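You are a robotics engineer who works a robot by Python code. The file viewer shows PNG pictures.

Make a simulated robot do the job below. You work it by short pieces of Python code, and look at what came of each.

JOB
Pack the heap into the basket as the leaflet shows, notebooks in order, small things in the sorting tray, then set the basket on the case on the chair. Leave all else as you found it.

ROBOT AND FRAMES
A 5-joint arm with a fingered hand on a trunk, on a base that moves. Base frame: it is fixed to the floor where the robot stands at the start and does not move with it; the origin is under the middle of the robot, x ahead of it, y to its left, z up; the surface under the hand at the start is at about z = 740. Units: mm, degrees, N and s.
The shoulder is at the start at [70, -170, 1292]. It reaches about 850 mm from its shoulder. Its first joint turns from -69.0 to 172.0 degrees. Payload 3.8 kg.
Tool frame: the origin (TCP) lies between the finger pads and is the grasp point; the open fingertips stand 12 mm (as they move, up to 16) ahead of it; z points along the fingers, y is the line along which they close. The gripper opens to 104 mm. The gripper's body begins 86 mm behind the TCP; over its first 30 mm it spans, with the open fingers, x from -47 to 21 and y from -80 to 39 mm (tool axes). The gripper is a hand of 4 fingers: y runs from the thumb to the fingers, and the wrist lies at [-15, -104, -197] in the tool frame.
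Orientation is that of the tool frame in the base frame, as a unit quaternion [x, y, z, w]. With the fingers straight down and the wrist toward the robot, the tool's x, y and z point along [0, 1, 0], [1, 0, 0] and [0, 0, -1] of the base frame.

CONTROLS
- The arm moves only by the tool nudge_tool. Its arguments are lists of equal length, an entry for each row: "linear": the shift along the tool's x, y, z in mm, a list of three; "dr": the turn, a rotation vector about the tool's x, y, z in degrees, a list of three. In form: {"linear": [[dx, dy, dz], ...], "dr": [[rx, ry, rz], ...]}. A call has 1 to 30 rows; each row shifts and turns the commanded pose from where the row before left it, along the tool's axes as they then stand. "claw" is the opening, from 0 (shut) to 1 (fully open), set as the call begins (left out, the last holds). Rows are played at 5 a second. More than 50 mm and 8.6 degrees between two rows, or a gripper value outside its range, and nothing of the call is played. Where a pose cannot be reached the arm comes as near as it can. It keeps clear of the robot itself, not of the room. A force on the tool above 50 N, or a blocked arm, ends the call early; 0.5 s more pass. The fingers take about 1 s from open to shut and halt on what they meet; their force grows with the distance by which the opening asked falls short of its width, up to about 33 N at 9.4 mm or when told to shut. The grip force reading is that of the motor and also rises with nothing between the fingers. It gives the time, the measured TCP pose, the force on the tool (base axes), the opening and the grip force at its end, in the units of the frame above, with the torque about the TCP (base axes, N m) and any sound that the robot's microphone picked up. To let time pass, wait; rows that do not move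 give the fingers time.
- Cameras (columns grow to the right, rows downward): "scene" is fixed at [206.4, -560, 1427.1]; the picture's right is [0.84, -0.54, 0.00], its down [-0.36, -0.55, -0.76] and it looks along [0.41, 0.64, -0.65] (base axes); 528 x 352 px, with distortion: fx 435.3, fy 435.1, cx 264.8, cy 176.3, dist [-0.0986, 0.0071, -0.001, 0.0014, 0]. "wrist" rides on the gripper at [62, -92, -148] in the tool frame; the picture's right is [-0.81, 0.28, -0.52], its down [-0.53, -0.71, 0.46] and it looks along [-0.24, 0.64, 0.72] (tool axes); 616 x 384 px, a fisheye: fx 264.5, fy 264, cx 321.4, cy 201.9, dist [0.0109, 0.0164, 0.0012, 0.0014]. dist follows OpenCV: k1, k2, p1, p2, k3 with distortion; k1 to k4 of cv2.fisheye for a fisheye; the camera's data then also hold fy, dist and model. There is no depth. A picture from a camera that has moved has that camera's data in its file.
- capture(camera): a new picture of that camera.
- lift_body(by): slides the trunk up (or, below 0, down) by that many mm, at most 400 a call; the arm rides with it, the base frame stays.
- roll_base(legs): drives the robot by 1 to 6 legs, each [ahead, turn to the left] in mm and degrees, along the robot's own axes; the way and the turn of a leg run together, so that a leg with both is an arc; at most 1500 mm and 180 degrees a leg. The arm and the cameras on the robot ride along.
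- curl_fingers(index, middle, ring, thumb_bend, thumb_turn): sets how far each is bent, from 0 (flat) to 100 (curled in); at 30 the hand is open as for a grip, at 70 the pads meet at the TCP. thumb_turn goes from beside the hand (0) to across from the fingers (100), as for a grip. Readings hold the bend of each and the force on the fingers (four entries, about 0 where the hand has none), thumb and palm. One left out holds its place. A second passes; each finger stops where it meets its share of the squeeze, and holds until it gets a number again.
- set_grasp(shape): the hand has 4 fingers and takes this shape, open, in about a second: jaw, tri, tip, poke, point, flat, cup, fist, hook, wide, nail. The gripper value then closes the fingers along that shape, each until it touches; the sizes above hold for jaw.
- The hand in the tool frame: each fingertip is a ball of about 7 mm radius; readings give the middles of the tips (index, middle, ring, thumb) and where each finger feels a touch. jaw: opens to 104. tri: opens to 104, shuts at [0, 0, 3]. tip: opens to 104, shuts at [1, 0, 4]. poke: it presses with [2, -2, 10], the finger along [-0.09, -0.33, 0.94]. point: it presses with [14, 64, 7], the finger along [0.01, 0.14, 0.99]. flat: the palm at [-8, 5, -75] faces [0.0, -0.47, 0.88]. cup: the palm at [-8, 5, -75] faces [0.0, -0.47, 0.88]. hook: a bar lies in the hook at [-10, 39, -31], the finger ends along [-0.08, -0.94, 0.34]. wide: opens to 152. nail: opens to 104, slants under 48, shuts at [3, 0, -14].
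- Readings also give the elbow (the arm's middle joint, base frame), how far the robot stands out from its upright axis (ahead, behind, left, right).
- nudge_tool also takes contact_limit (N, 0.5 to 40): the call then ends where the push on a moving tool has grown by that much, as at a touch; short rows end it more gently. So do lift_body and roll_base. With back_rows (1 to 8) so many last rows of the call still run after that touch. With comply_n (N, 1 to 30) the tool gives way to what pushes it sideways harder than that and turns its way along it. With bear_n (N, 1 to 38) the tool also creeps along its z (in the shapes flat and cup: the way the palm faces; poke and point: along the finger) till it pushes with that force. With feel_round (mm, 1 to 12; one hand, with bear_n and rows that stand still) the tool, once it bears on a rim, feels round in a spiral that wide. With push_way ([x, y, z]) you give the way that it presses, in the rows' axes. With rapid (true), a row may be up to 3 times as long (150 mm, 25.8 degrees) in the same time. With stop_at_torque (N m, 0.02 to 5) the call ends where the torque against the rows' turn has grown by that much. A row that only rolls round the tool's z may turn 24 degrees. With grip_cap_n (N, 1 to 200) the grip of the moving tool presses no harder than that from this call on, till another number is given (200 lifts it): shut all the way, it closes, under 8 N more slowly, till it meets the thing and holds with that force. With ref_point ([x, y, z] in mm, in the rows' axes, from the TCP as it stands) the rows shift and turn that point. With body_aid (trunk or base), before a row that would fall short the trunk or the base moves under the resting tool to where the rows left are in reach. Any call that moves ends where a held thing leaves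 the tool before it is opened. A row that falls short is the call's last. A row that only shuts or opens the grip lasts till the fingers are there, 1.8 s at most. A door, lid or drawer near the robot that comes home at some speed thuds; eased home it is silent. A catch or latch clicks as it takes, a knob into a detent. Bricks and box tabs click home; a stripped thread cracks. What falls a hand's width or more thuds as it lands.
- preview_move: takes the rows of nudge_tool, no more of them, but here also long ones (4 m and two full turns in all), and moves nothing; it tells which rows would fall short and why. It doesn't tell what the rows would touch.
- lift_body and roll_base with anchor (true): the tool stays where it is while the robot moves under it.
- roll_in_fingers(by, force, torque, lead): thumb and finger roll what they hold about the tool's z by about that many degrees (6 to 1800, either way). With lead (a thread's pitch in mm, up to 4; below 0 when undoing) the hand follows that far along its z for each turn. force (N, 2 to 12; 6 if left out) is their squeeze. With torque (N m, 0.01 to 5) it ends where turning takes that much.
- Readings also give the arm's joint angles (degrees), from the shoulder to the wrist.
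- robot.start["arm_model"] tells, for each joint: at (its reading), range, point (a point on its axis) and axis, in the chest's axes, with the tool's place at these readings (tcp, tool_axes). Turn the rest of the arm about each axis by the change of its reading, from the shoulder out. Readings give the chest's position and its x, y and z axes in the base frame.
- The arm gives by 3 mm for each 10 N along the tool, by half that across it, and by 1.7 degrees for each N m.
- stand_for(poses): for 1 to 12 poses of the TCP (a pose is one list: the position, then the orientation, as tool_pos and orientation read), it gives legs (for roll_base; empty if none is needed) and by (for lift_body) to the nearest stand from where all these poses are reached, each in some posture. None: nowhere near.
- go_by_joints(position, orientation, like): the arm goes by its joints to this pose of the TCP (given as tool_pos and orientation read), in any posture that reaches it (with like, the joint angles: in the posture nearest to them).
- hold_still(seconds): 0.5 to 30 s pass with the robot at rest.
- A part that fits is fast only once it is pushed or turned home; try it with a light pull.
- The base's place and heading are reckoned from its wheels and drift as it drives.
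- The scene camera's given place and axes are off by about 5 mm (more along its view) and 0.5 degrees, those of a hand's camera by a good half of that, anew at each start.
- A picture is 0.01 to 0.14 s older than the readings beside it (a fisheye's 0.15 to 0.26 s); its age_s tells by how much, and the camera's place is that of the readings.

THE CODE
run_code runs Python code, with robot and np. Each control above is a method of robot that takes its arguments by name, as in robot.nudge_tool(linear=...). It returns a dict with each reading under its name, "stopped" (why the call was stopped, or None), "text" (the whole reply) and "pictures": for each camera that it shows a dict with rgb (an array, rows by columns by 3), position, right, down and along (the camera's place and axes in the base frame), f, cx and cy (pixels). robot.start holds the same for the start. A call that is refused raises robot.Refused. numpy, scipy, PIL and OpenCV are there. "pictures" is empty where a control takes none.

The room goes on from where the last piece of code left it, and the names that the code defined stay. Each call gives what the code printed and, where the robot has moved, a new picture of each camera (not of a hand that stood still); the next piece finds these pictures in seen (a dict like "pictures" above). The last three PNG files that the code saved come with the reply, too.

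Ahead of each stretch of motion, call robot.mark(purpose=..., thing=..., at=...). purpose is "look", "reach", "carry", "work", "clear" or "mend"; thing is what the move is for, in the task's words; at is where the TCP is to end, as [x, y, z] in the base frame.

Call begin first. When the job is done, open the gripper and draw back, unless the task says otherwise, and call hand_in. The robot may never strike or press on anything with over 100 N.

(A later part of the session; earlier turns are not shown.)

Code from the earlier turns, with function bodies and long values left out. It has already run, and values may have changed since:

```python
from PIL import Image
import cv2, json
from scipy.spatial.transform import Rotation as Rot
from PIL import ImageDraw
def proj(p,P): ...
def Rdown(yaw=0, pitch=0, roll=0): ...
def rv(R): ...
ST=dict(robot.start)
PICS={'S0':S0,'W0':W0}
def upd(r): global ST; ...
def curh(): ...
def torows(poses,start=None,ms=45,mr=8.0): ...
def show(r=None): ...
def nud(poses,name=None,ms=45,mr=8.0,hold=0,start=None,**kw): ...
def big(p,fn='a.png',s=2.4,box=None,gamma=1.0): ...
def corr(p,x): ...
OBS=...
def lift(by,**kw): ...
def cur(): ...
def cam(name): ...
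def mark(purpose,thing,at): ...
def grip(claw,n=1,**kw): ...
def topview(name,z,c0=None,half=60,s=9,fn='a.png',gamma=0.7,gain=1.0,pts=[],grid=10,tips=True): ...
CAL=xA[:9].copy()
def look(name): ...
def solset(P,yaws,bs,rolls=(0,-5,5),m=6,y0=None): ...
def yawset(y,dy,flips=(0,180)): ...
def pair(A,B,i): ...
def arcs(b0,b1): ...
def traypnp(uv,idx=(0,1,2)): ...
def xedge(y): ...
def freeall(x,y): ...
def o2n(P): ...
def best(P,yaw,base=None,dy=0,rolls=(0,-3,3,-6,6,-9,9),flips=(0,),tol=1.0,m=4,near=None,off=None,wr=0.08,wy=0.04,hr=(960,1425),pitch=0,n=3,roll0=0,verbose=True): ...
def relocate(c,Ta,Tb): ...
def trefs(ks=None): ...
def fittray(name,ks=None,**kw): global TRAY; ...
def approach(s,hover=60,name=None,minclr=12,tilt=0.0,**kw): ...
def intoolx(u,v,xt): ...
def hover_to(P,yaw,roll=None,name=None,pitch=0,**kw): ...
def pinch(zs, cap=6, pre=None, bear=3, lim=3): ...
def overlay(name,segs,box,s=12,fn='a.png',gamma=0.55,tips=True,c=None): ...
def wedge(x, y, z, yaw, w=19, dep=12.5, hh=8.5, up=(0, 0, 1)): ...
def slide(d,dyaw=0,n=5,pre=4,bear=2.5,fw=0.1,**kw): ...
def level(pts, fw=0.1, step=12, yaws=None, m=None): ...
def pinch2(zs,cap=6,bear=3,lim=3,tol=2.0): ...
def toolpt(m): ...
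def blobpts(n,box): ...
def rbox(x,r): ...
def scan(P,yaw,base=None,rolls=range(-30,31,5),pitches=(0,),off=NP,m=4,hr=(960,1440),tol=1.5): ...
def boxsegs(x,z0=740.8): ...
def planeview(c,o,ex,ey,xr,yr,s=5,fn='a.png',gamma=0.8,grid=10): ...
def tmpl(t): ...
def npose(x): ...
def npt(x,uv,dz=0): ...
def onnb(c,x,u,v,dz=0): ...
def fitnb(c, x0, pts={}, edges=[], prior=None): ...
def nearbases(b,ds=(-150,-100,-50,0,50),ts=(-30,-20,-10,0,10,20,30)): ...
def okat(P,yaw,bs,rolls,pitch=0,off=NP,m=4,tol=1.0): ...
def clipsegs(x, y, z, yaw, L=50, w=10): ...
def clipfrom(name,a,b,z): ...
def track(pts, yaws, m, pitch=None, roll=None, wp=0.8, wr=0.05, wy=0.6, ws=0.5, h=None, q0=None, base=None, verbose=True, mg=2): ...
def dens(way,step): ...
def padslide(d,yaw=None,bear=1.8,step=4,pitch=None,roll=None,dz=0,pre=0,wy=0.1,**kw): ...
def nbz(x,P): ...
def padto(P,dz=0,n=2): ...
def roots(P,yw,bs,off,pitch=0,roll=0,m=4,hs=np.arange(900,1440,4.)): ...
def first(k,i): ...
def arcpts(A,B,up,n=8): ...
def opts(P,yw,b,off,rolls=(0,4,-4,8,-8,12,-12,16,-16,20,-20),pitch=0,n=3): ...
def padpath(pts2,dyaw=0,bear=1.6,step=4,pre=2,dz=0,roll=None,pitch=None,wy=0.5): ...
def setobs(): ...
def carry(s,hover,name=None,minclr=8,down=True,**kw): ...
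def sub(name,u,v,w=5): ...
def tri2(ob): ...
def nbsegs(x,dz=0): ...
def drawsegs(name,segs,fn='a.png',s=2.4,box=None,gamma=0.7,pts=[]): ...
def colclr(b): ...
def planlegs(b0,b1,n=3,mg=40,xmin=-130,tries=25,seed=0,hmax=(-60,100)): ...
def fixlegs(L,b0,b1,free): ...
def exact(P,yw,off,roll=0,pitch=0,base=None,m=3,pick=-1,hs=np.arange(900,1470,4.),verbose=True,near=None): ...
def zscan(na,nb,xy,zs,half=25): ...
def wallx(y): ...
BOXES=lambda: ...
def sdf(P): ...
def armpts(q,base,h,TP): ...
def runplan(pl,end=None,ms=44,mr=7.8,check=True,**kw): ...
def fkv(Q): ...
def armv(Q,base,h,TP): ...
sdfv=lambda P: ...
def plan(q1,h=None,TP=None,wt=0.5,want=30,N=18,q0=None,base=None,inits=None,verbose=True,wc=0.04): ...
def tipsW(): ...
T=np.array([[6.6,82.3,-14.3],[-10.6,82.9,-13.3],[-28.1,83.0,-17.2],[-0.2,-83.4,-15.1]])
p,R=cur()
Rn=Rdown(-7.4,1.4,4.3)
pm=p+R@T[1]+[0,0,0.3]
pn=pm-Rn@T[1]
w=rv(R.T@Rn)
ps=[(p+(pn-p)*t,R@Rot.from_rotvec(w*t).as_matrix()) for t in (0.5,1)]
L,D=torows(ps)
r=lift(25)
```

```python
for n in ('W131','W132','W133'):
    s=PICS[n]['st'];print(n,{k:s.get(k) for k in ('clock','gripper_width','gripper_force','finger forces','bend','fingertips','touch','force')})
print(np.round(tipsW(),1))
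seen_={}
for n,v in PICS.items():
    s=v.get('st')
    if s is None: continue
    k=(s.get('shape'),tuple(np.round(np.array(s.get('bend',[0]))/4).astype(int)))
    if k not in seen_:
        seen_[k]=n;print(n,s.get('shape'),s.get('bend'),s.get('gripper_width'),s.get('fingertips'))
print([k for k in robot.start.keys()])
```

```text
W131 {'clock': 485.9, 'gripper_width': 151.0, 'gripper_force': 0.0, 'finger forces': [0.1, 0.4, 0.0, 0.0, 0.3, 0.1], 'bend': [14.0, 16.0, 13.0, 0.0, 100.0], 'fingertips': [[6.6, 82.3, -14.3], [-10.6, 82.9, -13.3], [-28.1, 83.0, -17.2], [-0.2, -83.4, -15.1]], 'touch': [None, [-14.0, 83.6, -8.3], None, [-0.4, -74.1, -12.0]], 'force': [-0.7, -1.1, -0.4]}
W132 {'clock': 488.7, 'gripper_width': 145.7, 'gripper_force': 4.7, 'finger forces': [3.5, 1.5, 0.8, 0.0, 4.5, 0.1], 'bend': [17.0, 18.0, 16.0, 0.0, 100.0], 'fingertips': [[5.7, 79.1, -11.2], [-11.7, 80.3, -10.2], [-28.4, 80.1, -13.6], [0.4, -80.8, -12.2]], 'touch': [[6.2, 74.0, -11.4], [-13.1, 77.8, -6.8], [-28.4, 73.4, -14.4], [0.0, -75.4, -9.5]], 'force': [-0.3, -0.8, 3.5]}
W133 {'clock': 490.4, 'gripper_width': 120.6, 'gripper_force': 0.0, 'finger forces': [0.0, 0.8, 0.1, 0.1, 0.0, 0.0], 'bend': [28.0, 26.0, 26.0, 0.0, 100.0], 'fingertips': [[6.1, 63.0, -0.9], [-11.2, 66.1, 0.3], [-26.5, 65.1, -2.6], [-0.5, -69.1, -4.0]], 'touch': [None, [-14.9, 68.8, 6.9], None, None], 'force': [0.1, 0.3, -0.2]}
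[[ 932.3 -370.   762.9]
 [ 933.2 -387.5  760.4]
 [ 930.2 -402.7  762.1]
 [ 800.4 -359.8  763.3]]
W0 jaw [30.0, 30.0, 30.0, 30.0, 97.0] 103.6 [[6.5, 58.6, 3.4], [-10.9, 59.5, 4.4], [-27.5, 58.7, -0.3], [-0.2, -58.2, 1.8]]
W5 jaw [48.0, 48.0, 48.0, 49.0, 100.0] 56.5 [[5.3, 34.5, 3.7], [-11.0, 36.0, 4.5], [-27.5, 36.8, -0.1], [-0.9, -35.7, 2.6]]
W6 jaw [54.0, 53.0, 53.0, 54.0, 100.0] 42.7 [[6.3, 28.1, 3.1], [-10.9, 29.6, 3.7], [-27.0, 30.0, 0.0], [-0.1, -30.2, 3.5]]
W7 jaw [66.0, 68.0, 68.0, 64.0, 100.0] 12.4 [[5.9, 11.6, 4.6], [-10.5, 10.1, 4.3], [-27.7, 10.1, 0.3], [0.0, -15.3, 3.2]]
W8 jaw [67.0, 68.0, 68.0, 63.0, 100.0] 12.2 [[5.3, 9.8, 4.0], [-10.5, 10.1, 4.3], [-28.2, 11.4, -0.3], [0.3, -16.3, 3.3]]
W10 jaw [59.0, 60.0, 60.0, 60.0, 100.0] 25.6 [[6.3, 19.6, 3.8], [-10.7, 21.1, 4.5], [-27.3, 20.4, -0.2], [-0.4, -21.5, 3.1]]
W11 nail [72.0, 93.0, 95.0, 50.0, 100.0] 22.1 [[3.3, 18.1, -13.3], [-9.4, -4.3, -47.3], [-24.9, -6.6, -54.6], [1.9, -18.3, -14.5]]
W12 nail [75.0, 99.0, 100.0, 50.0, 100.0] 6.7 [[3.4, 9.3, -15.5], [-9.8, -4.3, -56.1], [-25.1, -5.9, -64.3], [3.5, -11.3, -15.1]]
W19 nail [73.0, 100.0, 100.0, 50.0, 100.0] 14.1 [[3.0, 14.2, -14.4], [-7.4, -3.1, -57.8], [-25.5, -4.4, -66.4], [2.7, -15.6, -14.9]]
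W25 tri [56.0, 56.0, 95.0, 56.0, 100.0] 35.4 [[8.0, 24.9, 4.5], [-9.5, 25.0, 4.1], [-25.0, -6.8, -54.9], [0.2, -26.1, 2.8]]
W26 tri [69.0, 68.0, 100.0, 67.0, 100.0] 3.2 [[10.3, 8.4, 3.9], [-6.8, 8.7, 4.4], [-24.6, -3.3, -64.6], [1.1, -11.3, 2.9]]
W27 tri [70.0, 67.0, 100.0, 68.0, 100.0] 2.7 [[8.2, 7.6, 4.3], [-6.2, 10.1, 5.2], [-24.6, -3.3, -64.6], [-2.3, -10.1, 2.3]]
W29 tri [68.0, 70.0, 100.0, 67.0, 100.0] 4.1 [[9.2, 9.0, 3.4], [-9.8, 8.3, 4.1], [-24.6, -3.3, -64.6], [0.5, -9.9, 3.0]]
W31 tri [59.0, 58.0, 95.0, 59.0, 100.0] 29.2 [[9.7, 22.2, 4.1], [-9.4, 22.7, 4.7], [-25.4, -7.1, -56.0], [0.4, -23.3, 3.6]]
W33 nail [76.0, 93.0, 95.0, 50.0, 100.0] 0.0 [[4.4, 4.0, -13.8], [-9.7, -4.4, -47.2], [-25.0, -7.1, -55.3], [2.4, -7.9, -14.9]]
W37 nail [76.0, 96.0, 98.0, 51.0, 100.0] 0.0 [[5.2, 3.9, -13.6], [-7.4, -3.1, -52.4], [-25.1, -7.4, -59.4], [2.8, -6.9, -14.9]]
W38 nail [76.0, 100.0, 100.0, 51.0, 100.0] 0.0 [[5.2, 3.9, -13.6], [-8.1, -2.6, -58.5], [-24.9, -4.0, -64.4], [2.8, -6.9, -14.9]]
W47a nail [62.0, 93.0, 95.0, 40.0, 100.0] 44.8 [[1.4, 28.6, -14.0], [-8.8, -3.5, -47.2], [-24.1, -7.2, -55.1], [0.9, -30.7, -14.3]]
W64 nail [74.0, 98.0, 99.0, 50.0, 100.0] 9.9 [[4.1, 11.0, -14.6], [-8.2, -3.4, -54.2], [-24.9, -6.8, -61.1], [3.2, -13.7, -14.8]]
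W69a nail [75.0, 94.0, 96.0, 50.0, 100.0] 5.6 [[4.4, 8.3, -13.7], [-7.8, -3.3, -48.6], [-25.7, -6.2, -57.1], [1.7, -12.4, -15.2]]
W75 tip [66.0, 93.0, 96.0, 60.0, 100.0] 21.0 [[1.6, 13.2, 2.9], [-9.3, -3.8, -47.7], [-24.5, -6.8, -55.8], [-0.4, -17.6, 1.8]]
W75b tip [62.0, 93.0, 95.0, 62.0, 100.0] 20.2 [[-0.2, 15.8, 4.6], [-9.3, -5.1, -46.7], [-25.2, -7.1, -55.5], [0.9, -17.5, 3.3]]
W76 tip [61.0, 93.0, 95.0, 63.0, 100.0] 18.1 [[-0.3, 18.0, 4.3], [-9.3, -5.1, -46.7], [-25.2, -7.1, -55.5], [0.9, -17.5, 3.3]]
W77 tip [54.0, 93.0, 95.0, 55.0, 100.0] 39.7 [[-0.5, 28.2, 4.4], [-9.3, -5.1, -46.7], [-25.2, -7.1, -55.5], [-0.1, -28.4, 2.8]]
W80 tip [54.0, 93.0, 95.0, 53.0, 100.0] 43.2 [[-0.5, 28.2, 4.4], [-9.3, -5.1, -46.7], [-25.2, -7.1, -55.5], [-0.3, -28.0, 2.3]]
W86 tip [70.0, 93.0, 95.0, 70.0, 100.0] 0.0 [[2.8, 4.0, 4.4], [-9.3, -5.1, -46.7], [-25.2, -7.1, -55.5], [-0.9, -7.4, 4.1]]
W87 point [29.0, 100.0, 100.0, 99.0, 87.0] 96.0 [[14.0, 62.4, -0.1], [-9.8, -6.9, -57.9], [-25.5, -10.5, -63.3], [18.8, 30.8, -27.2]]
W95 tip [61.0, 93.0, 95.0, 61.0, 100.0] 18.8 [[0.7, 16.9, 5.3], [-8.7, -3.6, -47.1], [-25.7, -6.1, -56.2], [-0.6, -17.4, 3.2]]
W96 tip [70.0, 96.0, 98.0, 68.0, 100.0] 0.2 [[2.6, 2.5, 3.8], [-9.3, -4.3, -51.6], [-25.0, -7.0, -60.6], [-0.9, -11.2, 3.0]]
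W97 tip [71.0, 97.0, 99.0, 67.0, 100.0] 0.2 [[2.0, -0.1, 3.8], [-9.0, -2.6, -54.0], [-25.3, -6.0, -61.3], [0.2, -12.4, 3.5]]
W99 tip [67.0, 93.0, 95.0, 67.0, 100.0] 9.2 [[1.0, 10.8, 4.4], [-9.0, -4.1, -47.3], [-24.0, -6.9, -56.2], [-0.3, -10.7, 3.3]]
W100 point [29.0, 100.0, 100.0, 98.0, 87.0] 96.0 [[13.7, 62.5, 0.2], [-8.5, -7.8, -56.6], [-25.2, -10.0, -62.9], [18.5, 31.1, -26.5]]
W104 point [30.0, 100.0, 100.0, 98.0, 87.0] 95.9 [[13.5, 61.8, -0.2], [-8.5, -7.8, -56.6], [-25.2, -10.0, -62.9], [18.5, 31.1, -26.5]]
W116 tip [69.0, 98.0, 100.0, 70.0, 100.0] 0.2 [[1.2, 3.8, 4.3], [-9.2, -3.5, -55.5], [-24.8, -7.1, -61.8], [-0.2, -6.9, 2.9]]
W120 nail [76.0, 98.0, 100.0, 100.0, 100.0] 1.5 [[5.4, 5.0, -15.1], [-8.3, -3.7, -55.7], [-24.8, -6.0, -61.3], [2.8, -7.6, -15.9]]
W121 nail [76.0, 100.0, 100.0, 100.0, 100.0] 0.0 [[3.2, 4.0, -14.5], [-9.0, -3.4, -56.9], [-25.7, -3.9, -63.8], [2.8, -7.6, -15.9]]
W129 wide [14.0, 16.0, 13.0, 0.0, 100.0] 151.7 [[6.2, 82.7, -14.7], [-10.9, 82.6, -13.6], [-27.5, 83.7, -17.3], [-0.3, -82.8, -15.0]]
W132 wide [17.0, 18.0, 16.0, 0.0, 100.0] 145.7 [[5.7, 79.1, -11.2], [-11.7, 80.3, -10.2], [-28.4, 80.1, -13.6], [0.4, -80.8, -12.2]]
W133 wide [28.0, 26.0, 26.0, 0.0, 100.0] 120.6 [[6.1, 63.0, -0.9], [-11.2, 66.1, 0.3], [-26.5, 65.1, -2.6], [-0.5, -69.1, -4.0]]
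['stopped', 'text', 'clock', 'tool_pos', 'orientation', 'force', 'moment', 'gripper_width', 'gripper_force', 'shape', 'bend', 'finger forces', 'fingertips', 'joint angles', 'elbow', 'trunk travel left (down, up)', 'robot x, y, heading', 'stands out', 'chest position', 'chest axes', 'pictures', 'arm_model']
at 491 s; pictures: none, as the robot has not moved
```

```python
def sideview(name,x0=0,yr=(-110,110),zr=(-120,20),s=5,fn='a.png',gamma=0.6):
    c=cam(name);st=PICS[name]['st']
    p=np.array(st['tool_pos']);R=Rot.from_quat(st['orientation']).as_matrix()
    return c,p,R
c,p,R=sideview('W131');print({k:(v if k!='rgb' else v.shape) for k,v in c.items()})
```

```text
{'position': array([ 779.2, -302.8,  896. ]), 'right': array([ 0.2, -0.9,  0.5]), 'down': array([-0.8, -0.4, -0.5]), 'along': array([ 0.6, -0.3, -0.7]), 'f': np.float64(264.5), 'cx': np.float64(321.4), 'cy': np.float64(201.9), 'fy': np.float64(264.0), 'dist': array([0., 0., 0., 0.]), 'model': 'fisheye', 'age_s': 0.239, 'rgb': (384, 616, 3), 'st': {'stopped': None, 'text': 'clock: 485.9\ntool_pos: [844.9, -414.2, 739.2]\norientation: [0.769, 0.638, 0.03, -0.024]\nforce: [-0.7, -1.1, -0.4]\nmean force: [-0.19, -0.06, 0.51]\nmoment: [-0.01, -0.01, -0.01]\ngripper_width: 151.0\ngripper_force: 0.0\nshape: wide\nbend: [14.0, 16.0, 13.0, 0.0, 100.0]\nfinger forces: [0.1, 0.4, 0.0, 0.0, 0.3, 0.1]\nfingertips: [[6.6, 82.3, -14.3], [-10.6, 82.9, -13.3], [-28.1, 83.0, -17.2], [-0.2, -83.4, -15.1]]\ntouch: [-, [-14.0, 83.6, -8.3], -, [-0.4, -74.1, -12.0]]\njoint angles: [24.0, 21.6, 0.0, 82.7, 0.0, -76.0, 40.9]\nelbow: [486.5, -552.5, 877.3]\ntrunk travel left (down, up): [-607.0, 333.0]\nrobot x, y, heading: [140.4, -424.3, 32.1]\nstands out: [676.0, 272.0, 309.0, 458.0]\nchest position: [141.8, -422.9, 1154.5]\nchest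 axes: [[0.8468, 0.5319, 0.0001], [-0.5319, 0.8468, 0.0002], [0.0, -0.0002, 1.0]]', 'clock': 485.9, 'tool_pos': [844.9, -414.2, 739.2], 'orientation': [0.769, 0.638, 0.03, -0.024], 'force': [-0.7, -1.1, -0.4], 'moment': [-0.01, -0.01, -0.01], 'gripper_width': 151.0, 'gripper_force': 0.0, 'shape': 'wide', 'bend': [14.0, 16.0, 13.0, 0.0, 100.0], 'finger forces': [0.1, 0.4, 0.0, 0.0, 0.3, 0.1], 'fingertips': [[6.6, 82.3, -14.3], [-10.6, 82.9, -13.3], [-28.1, 83.0, -17.2], [-0.2, -83.4, -15.1]], 'joint angles': [24.0, 21.6, 0.0, 82.7, 0.0, -76.0, 40.9], 'elbow': [486.5, -552.5, 877.3], 'trunk travel left (down, up)': [-607.0, 333.0], 'robot x, y, heading': [140.4, -424.3, 32.1], 'stands out': [676.0, 272.0, 309.0, 458.0], 'chest position': [141.8, -422.9, 1154.5], 'chest axes': [[0.8468, 0.5319, 0.0001], [-0.5319, 0.8468, 0.0002], [0.0, -0.0002, 1.0]], 'arm_model': {'at': [-53.0, 108.86, 0.0, 103.96, 0.0, -13.95, 108.86], 'range': [[-66.0, 170.0], [-23.0, 147.0], [0.0, 0.0], [2.0, 144.0], [0.0, 0.0], [-115.0, 115.0], [-172.0, 172.0]], 'point': [[70.0, -100.1, 0.1], [70.0, -169.2, 0.1], [96.3, -265.6, 20.0], [175.5, -490.5, 42.6], [234.5, -497.0, -32.1], [335.1, -453.1, -190.5], [368.2, -453.1, -234.4]], 'axis': [[0.0, -1.0, 0.0003], [-0.6019, 0.0002, 0.7986], [0.0, 0.0, 0.0], [0.7557, 0.3235, 0.5695], [0.0, 0.0, 0.0], [0.7557, 0.3235, 0.5695], [0.6018, -0.0001, -0.7986]], 'slides': [False, False, False, False, False, False, False], 'tcp': [439.6, -438.1, -387.8], 'tool_axes': [[-0.0001, 1.0, -0.0002], [1.0, 0.0001, 0.0], [0.0, -0.0002, -1.0]]}, "joints allow a turn about the tool's z of": [0.0, 0.0], 'mean force': [-0.19, -0.06, 0.51], 'touch': [None, [-14.0, 83.6, -8.3], None, [-0.4, -74.1, -12.0]], 'out of reach, approached as far as the arm can': 'row 1'}, 'DR': array([2.6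, 3.4, 3.1]), 'mask': array([[1, 1, 1, ..., 1, 1, 1],
       [1, 1, 1, ..., 1, 1, 1],
       [1, 1, 1, ..., 1, 1, 1],
       ...,
       [1, 1, 1, ..., 1, 1, 1],
       [1, 1, 1, ..., 1, 1, 1],
       [1, 1, 1, ..., 1, 1, 1]], shape=(384, 616), dtype=uint8)}
at 491 s; pictures: none, as the robot has not moved
```

```python
def sideview(name,x0=0,yr=(-110,110),zr=(-120,20),s=5,fn='a.png',gamma=0.6):
    c=corr(PICS[name],CAL);st=PICS[name]['st']
    p=np.array(st['tool_pos']);R=Rot.from_quat(st['orientation']).as_matrix()
    W=int((yr[1]-yr[0])*s);H=int((zr[1]-zr[0])*s)
    ys=yr[0]+(np.arange(W)+.5)/s;zs=zr[0]+(np.arange(H)+.5)/s
    Pt=np.stack(np.broadcast_arrays(np.full((1,1),float(x0)),ys[None,:],zs[:,None]),-1)
    uv=proj(c,p+Pt@R.T).astype(np.float32)
    o=cv2.remap(c['rgb'],uv[...,0],uv[...,1],cv2.INTER_CUBIC);o=(255*(o/255.)**gamma).astype(np.uint8)
    im=Image.fromarray(o);d=ImageDraw.Draw(im,'RGBA')
    for y in range(int(np.ceil(yr[0]/10))*10,yr[1]+1,10): d.line([((y-yr[0])*s,0),((y-yr[0])*s,H)],fill=(0,255,255,60));d.text(((y-yr[0])*s+2,2),str(y),fill='yellow')
    for z in range(int(np.ceil(zr[0]/10))*10,zr[1]+1,10): d.line([(0,(z-zr[0])*s),(W,(z-zr[0])*s)],fill=(0,255,255,60));d.text((2,(z-zr[0])*s-11),str(z),fill='yellow')
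    for t in st['fingertips']:
        x,y=(t[1]-yr[0])*s,(t[2]-zr[0])*s;d.ellipse([x-7*s,y-7*s,x+7*s,y+7*s],outline='red')
    im.save(fn)
sideview('W131',0,fn='a.png');sideview('W0',0,fn='b.png');sideview('W133',0,fn='c.png')
```

```text
at 491 s; pictures: a.png, b.png, c.png
```

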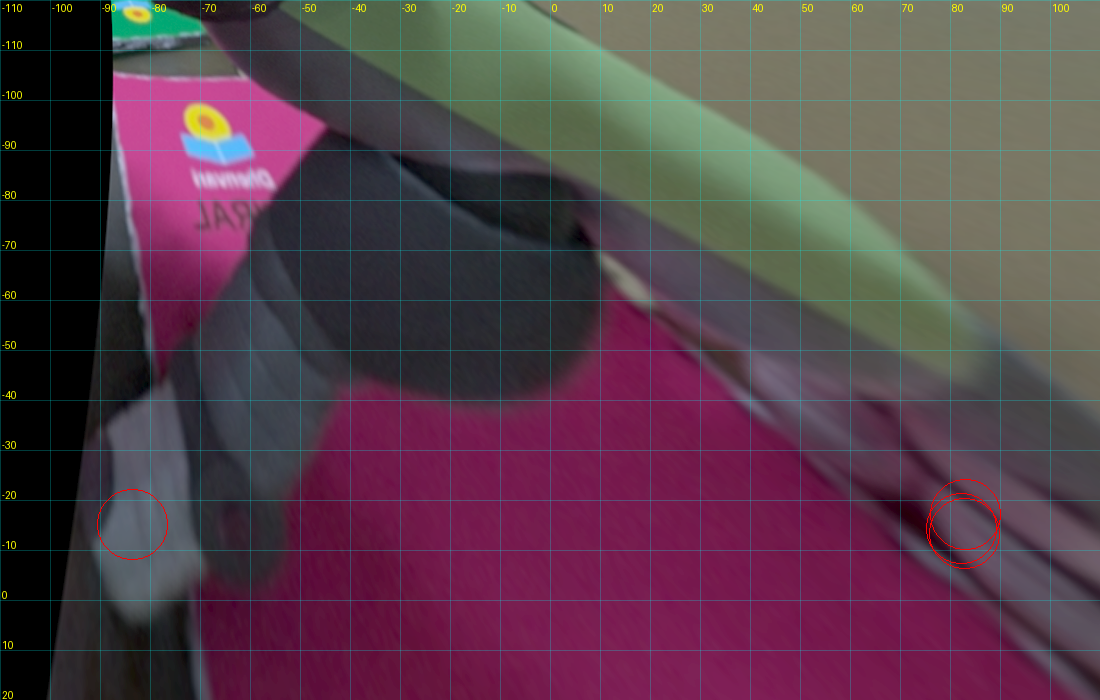

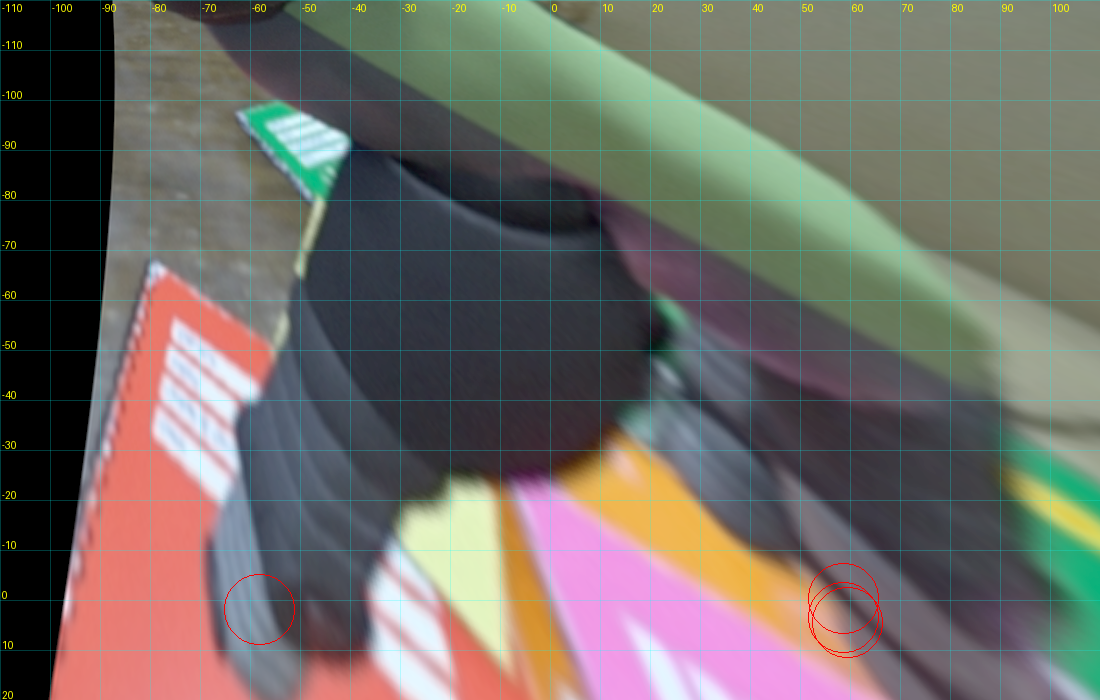

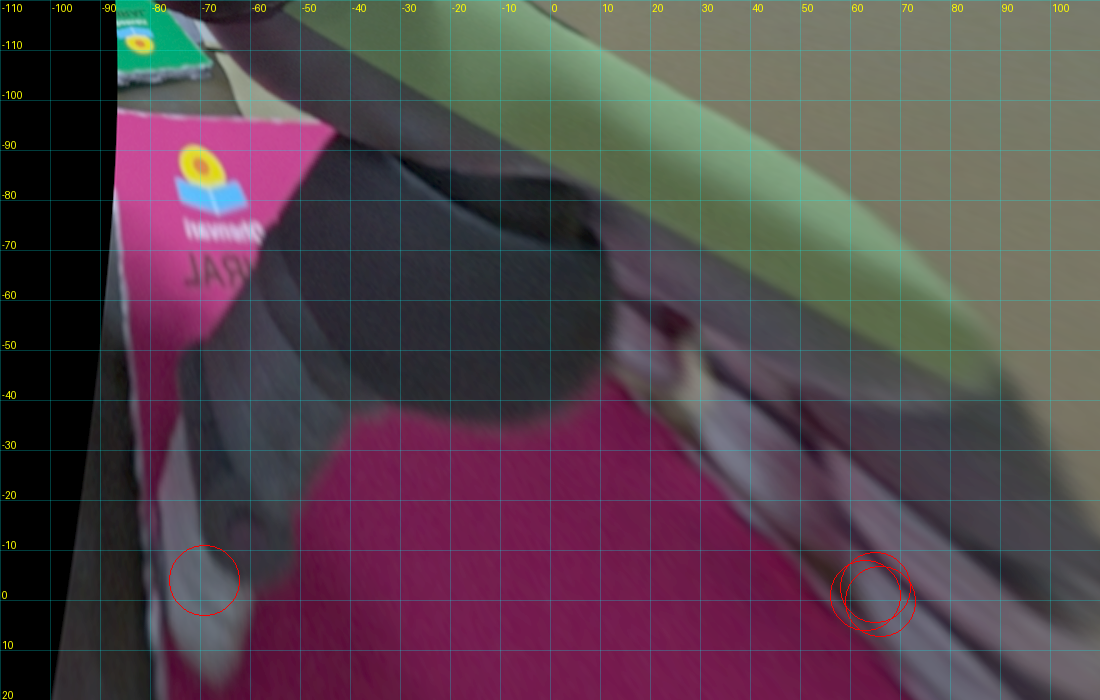

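```python
mark('mend','crimson notebook',[870,-367,739])
r=grip(1,n=2,grip_cap_n=200)
look('W134')
topview('W134',752,c0=(868,-369),half=130,s=4)
print(np.round(tipsW(),1))
```

```text
t 491.9 p [ 869.1 -367.9  760.4] ypr [-7.4  1.   4.6] q [ 23.1  21.8  83.4 -74.9  41. ] h 1175.8 base [ 167.2 -411.9   35.3] F [0.6, 0.5, 1.0] M [-0.01, -0.02, -0.02] w 151.8 gf 0.0 ff [0.0, 0.0, 0.0, 0.0, 0.0, 0.0] stop None
    ['mean force: [0.13, -0.12, 0.3]', "joints allow a turn about the tool's z of: [0.0, 0.0]"]
tips [ 952.3 -373.6  777.4] [ 785.4 -357.   773.9] mid [ 868.8 -365.3  775.7]
[[ 952.3 -373.6  777.4]
 [ 950.  -390.7  775.2]
 [ 947.9 -406.5  776.6]
 [ 785.4 -357.   773.9]]
at 492 s; pictures: scene, wrist, a.png
```

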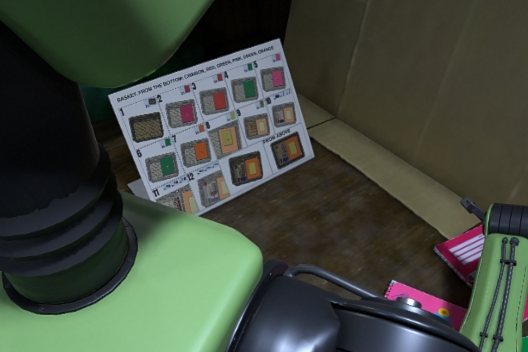

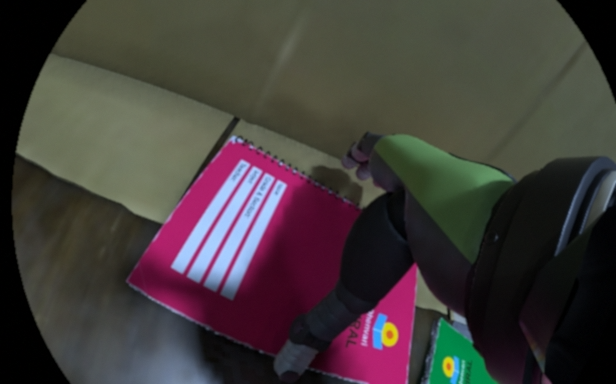

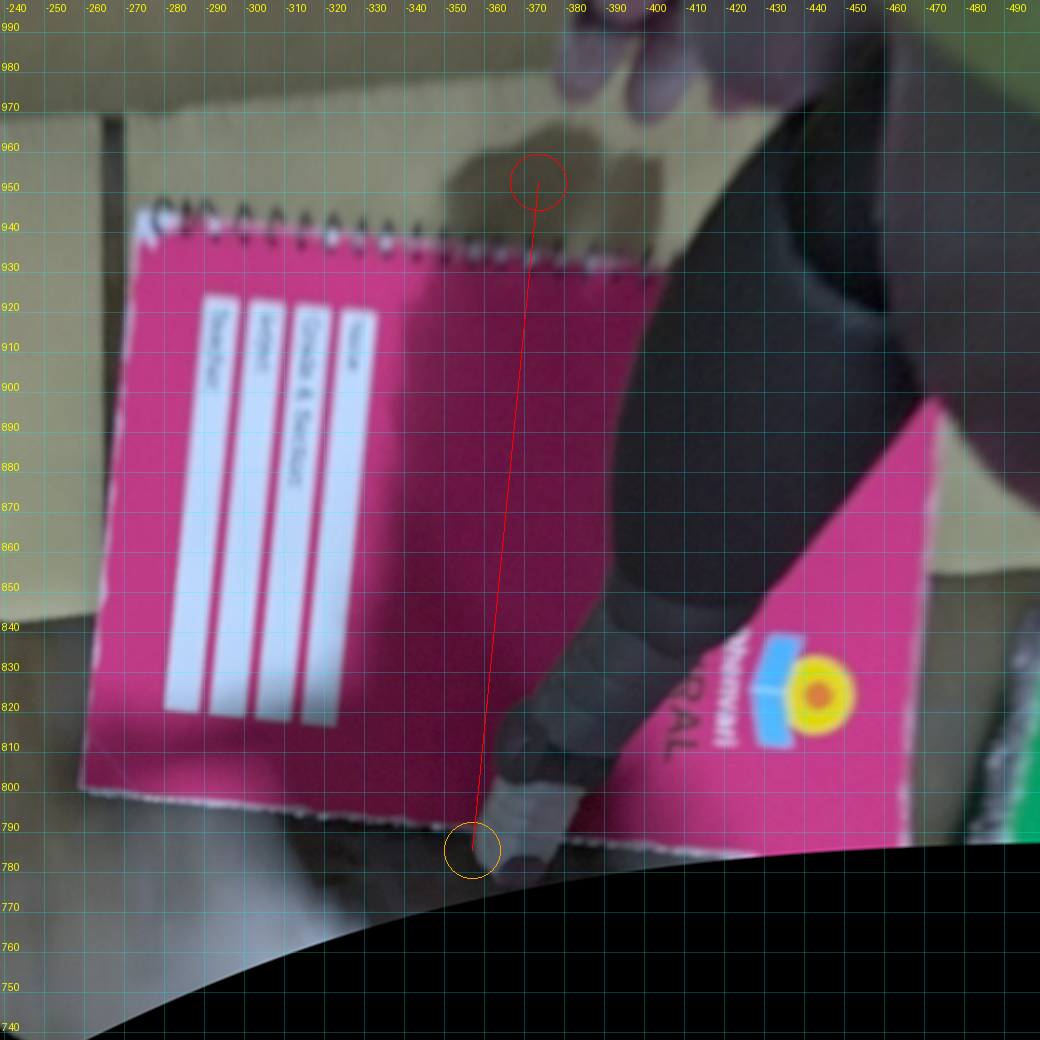

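```python
TW=np.array([[5.9,79.5,-11.4],[-11.5,80.3,-10.2],[-28.4,80.1,-13.6],[-0.2,-83.2,-15.0]])
for ro,pi in ((4.3,3.1),(5.5,3.1),(6.5,3.1)):
    o=exact([779.5,-355.5,748.3],-5.8,TW[3],roll=ro,pitch=pi,near=1130)
    print(np.round(o['p']+TW@o['R'].T,1))
```

```text
yaw -5.8 roll 4.3 pitch 3.1 h 1111 m 34 q [ 23.  23.  91. -81.  40.]
[[ 941.9 -365.6  754. ]
 [ 941.1 -382.9  751.5]
 [ 939.1 -399.9  753.6]
 [ 779.5 -355.5  748.3]]
  yaw -5.8 roll 5.5 pitch 3.1 h 1142 m 40 q [ 21.  22.  88. -75.  41.]
[[ 941.9 -365.6  754.1]
 [ 941.2 -382.8  751.3]
 [ 939.1 -399.8  753. ]
 [ 779.5 -355.5  748.3]]
  yaw -5.8 roll 6.5 pitch 3.1 h 1166 m 44 q [ 20.  21.  85. -70.  42.]
[[ 941.9 -365.5  754.2]
 [ 941.2 -382.7  751.1]
 [ 939.2 -399.7  752.6]
 [ 779.5 -355.5  748.3]]
at 492 s; pictures: none, as the robot has not moved
```

```python
def curl(**kw):
    r=upd(robot.curl_fingers(**kw));show(r);print('   tips',ST['fingertips'],'bend',ST['bend']);return r
o=exact([779.0,-355.5,748.3],-5.8,TW[3],roll=5.3,pitch=3.1,near=1130)
r=curl(index=9,middle=9,ring=9)
dz=curh()-o['h'];pt=o['p']+[0,0,dz];p,R=cur();w=rv(R.T@o['R'])
r=nud([(p+(pt-p)*t,R@Rot.from_rotvec(w*t).as_matrix()) for t in (0.5,1)])
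print(np.round(tipsW(),1))
r=lift(-(dz+3),contact_limit=2)
print(np.round(tipsW(),1))
look('W135');topview('W135',752,c0=(868,-369),half=130,s=4)
```

```text
yaw -5.8 roll 5.3 pitch 3.1 h 1137 m 39 q [ 21.  22.  89. -76.  41.]
t 493.7 p [ 869.1 -367.9  760.4] ypr [-7.4  1.   4.6] q [ 23.1  21.8  83.4 -74.9  41. ] h 1175.8 base [ 167.2 -411.9   35.3] F [-0.7, -0.2, 1.0] M [0.0, -0.03, -0.03] w 155.2 gf 0.0 ff [0.1, 0.1, 0.0, 0.0, 0.0, 0.0] stop None
    ['mean force: [-0.01, -0.21, 0.08]']
   tips [[9.5, 86.2, -14.2], [-11.0, 86.0, -4.9], [-31.5, 88.0, -15.0], [1.1, -84.2, -14.9]] bend [9.0, 14.0, 9.0, 0.0, 100.0]
t 494.6 p [ 862.8 -361.3  777. ] ypr [-5.7  2.8  5.3] q [ 21.7  21.9  88.3 -76.1  40.7] h 1175.8 base [ 167.3 -411.8   35.3] F [0.6, 0.3, 0.4] M [-0.02, 0.01, 0.02] w 155.4 gf 0.1 ff [0.0, 0.0, 0.0, 0.0, 0.0, 0.0] stop None
    ["joints allow a turn about the tool's z of: [0.0, 0.0]"]
[[ 948.6 -361.7  796.3]
 [ 955.2 -382.3  788.7]
 [ 946.5 -402.6  793.4]
 [ 778.4 -353.2  787.7]]
t 497.9 p [ 862.9 -361.5  737.2] ypr [-5.7  2.8  5.3] q [ 21.7  21.9  88.4 -76.1  40.7] h 1136.9 base [ 166.1 -412.3   35.3] F [-0.5, -0.1, 1.2] M [-0.06, -0.06, 0.01] w 155.3 gf 0.7 ff [0.0, 0.9, 0.0, 0.0, 0.5, 0.1] stop the force on the tool changed by as much as was asked; the commanded pose is now the measured one
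    ['touch: [-, [-10.7, 92.7, -3.1], -, [1.0, -71.8, -14.6]]', 'stopped: the force on the tool changed by as much as was asked; the commanded pose is now the measured one']
[[ 949.5 -360.9  756.2]
 [ 954.2 -382.6  749.9]
 [ 946.5 -402.8  753.6]
 [ 778.4 -353.4  747.9]]
tips [ 948.3 -361.8  758. ] [ 777.2 -354.4  749. ] mid [ 862.7 -358.1  753.5]
at 498 s; pictures: scene, wrist, a.png
```

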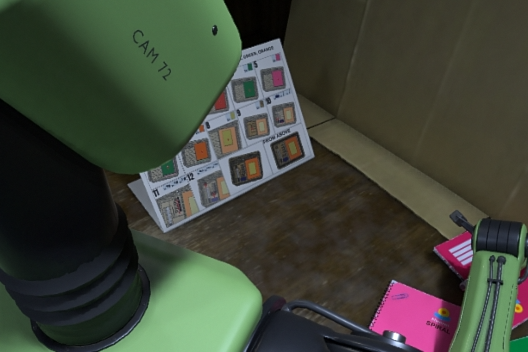

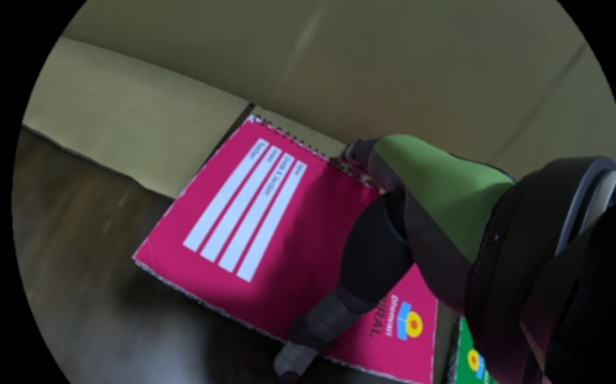

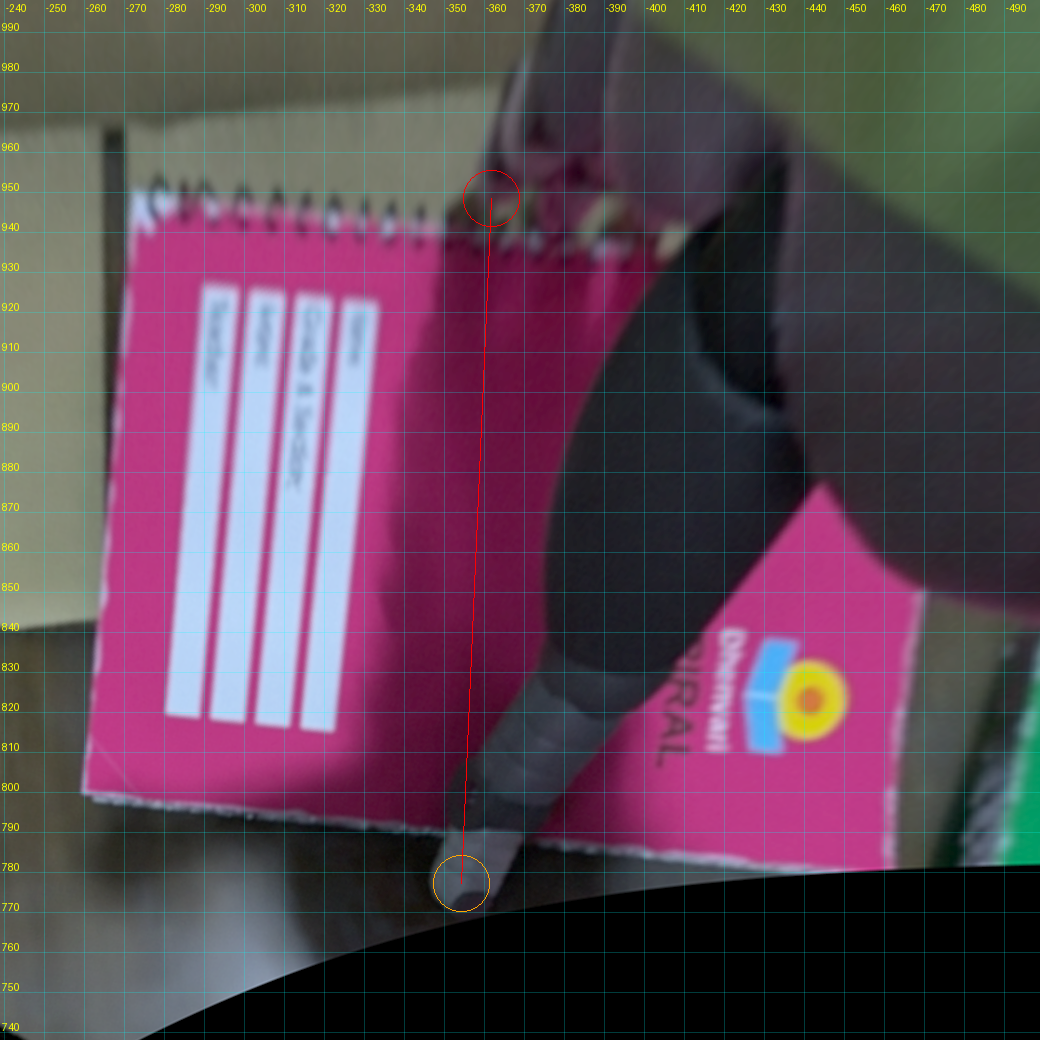

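```python
r=grip(0,n=4,grip_cap_n=200)
print(ST['fingertips'],ST['bend']);print(np.round(tipsW(),1))
look('W136');topview('W136',752,c0=(868,-369),half=130,s=4)
print(ST['gripper_force'],ST['finger forces'],ST['force'],ST['touch'])
```

```text
t 500.0 p [ 865.6 -358.1  752.5] ypr [-6.3  2.3  5.4] q [ 24.2  21.5  87.8 -78.6  40.1] h 1137.9 base [ 165.  -414.5   35.1] F [13.5, -11.2, 29.3] M [0.06, 1.44, -0.21] w 112.8 gf 33.1 ff [16.7, 11.5, 1.2, 0.0, 23.8, 0.1] stop None
    ['mean force: [4.6, -2.98, 13.46]', 'touch: [[4.1, 53.8, -0.4], [-14.4, 58.7, 7.0], [-27.7, 55.8, -2.0], [-4.0, -73.5, 1.5]]', "joints allow a turn about the tool's z of: [0.0, 0.0]"]
[[4.1, 58.5, 1.8], [-12.2, 60.6, 2.7], [-27.5, 60.9, -1.2], [-0.8, -70.5, -4.6]] [32.0, 30.0, 30.0, 1.0, 98.0]
[[ 924.2 -360.3  753.5]
 [ 924.6 -376.6  751.1]
 [ 923.1 -392.1  753.6]
 [ 795.2 -351.5  754.1]]
tips [ 916.1 -350.7  753.9] [ 802.6 -348.5  755. ] mid [ 859.3 -349.6  754.5]
32.9 [17.1, 11.6, 2.7, 0.0, 35.6, 0.1] [15.4, -15.2, 34.7] [[4.0, 45.4, 3.3], [-13.7, 46.8, 4.0], [-27.7, 47.8, 2.0], [-8.0, -66.9, 5.7]]
at 500 s; pictures: scene, wrist, a.png
```

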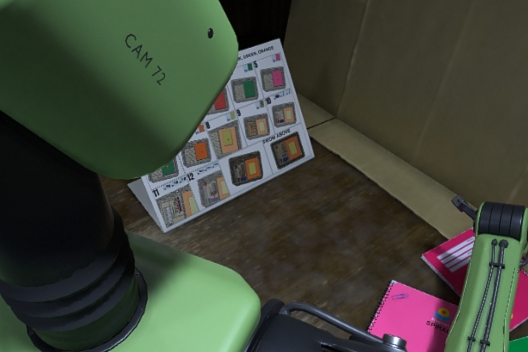

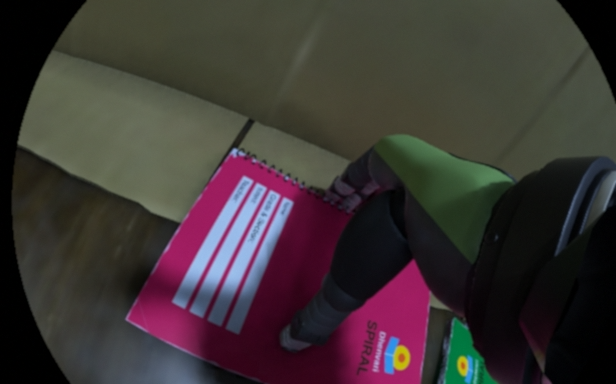

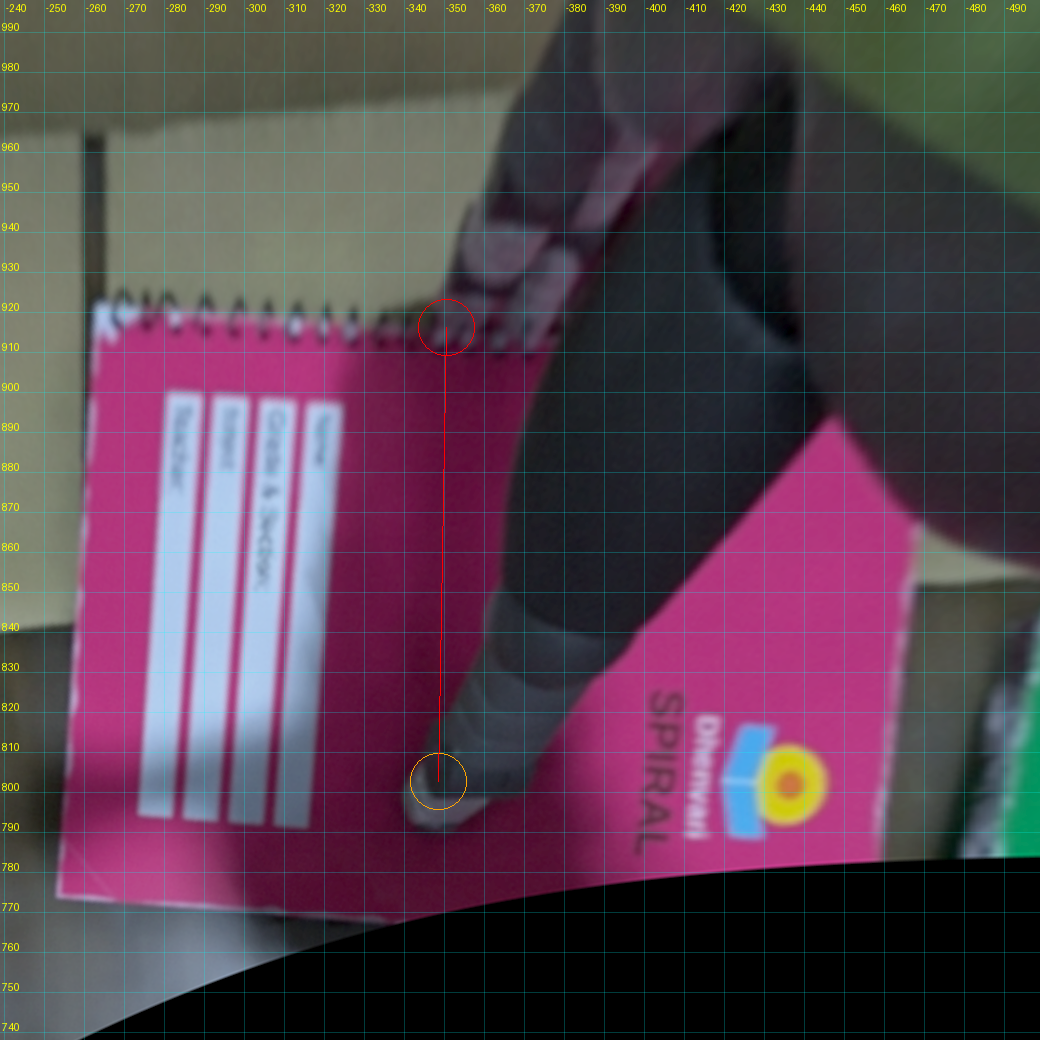

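```python
mark('mend','crimson notebook',[863,-360,775])
r=upd(robot.nudge_tool(linear=[[0,0,-10],[0,0,-10]],dr=[[0,0,0]]*2,claw=0.76));show(r)
print(np.round(tipsW(),1))
r=lift(18)
look('W137');topview('W137',751,c0=(848,-360),half=130,s=4)
```

```text
t 501.4 p [ 859.5 -357.9  755.5] ypr [-5.9  2.4  4.9] q [ 23.   22.   90.8 -80.4  40.2] h 1135.9 base [ 167.7 -413.5   35.4] F [0.3, -0.6, 1.3] M [0.02, 0.08, 0.0] w 120.5 gf 0.0 ff [0.0, 0.0, 0.0, 0.0, 0.3, 0.0] stop None
    ['touch: [-, -, -, [1.8, -68.1, 4.0]]', "joints allow a turn about the tool's z of: [0.0, 0.0]"]
[[ 925.1 -359.   759.7]
 [ 923.4 -376.2  756.9]
 [ 921.8 -393.2  759.2]
 [ 791.7 -349.   755.5]]
t 502.3 p [ 860.2 -361.8  775. ] ypr [-6.   3.2  5. ] q [ 22.3  22.3  91.5 -79.8  40.5] h 1153.4 base [ 166.6 -412.9   35.2] F [-0.3, 0.5, 0.0] M [0.0, -0.02, 0.02] w 116.0 gf 0.1 ff [0.1, 0.0, 0.0, 0.1, 0.1, 0.0] stop None
tips [ 924.5 -363.2  779.3] [ 794.4 -356.1  773.9] mid [ 859.4 -359.6  776.6]
at 503 s; pictures: scene, wrist, a.png
```

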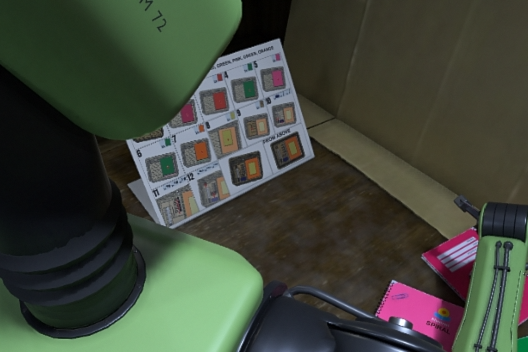

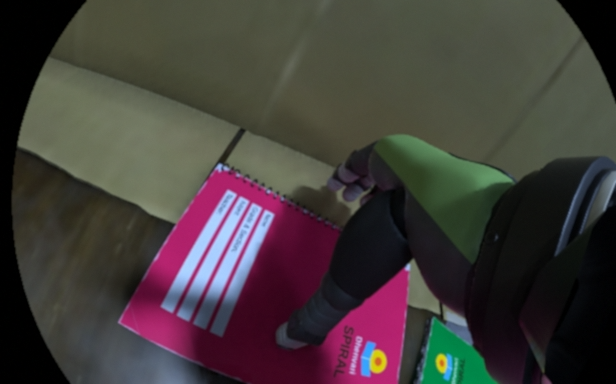

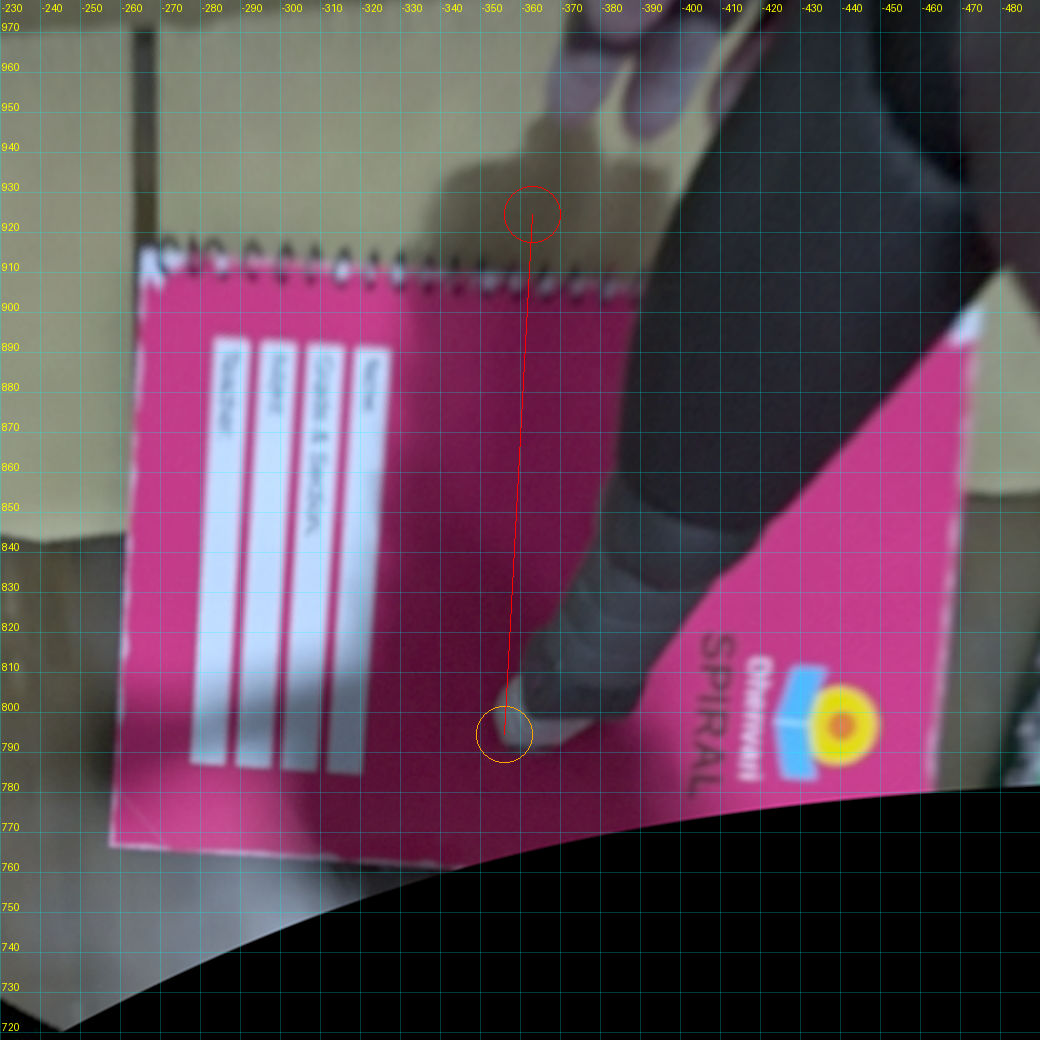

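```python
print(OBS)
print([k for k in PICS.keys() if not k.startswith('W')][:200])
import importlib.util
print([m for m in ('mujoco','numba','matplotlib','torch','jax','pymunk','Box2D') if importlib.util.find_spec(m)])
```

```text
{'heap': (295, 995, -775, -270, 765), 'basket': (644, 1006, -1006, -715, 876), 'tab': (np.float64(383.1671148500705), np.float64(427.8976863770833), np.float64(-770.2422160782342), np.float64(-713.2123640737016), 802), 'trayb': (np.float64(317.9816795523475), np.float64(516.5138221991551), np.float64(-868.0600441399683), np.float64(-642.3204022550109), 772)}
['S0', 'S1', 'S4', 'S5', 'S21', 'S23', 'S51', 'S52']
['mujoco']
at 503 s; pictures: none, as the robot has not moved
```

```python
big(PICS['S0'],'a.png',s=2.2,gamma=0.7)
print([k for k in PICS.keys() if k.startswith('W')][-30:])
big(PICS['W128'] if 'W128' in PICS else PICS['W127'],'b.png',s=2,gamma=0.7)
big(PICS['S52'],'c.png',s=2.2,gamma=0.7)
```

```text
['W109', 'W110', 'W111', 'W112', 'W113', 'W114', 'W115', 'W116', 'W117', 'W118', 'W119', 'W120', 'W121', 'W122', 'W123', 'W124', 'W125', 'W126', 'W127', 'W128', 'W128b', 'W129', 'W130', 'W131', 'W132', 'W133', 'W134', 'W135', 'W136', 'W137']
at 503 s; pictures: a.png, b.png, c.png
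```

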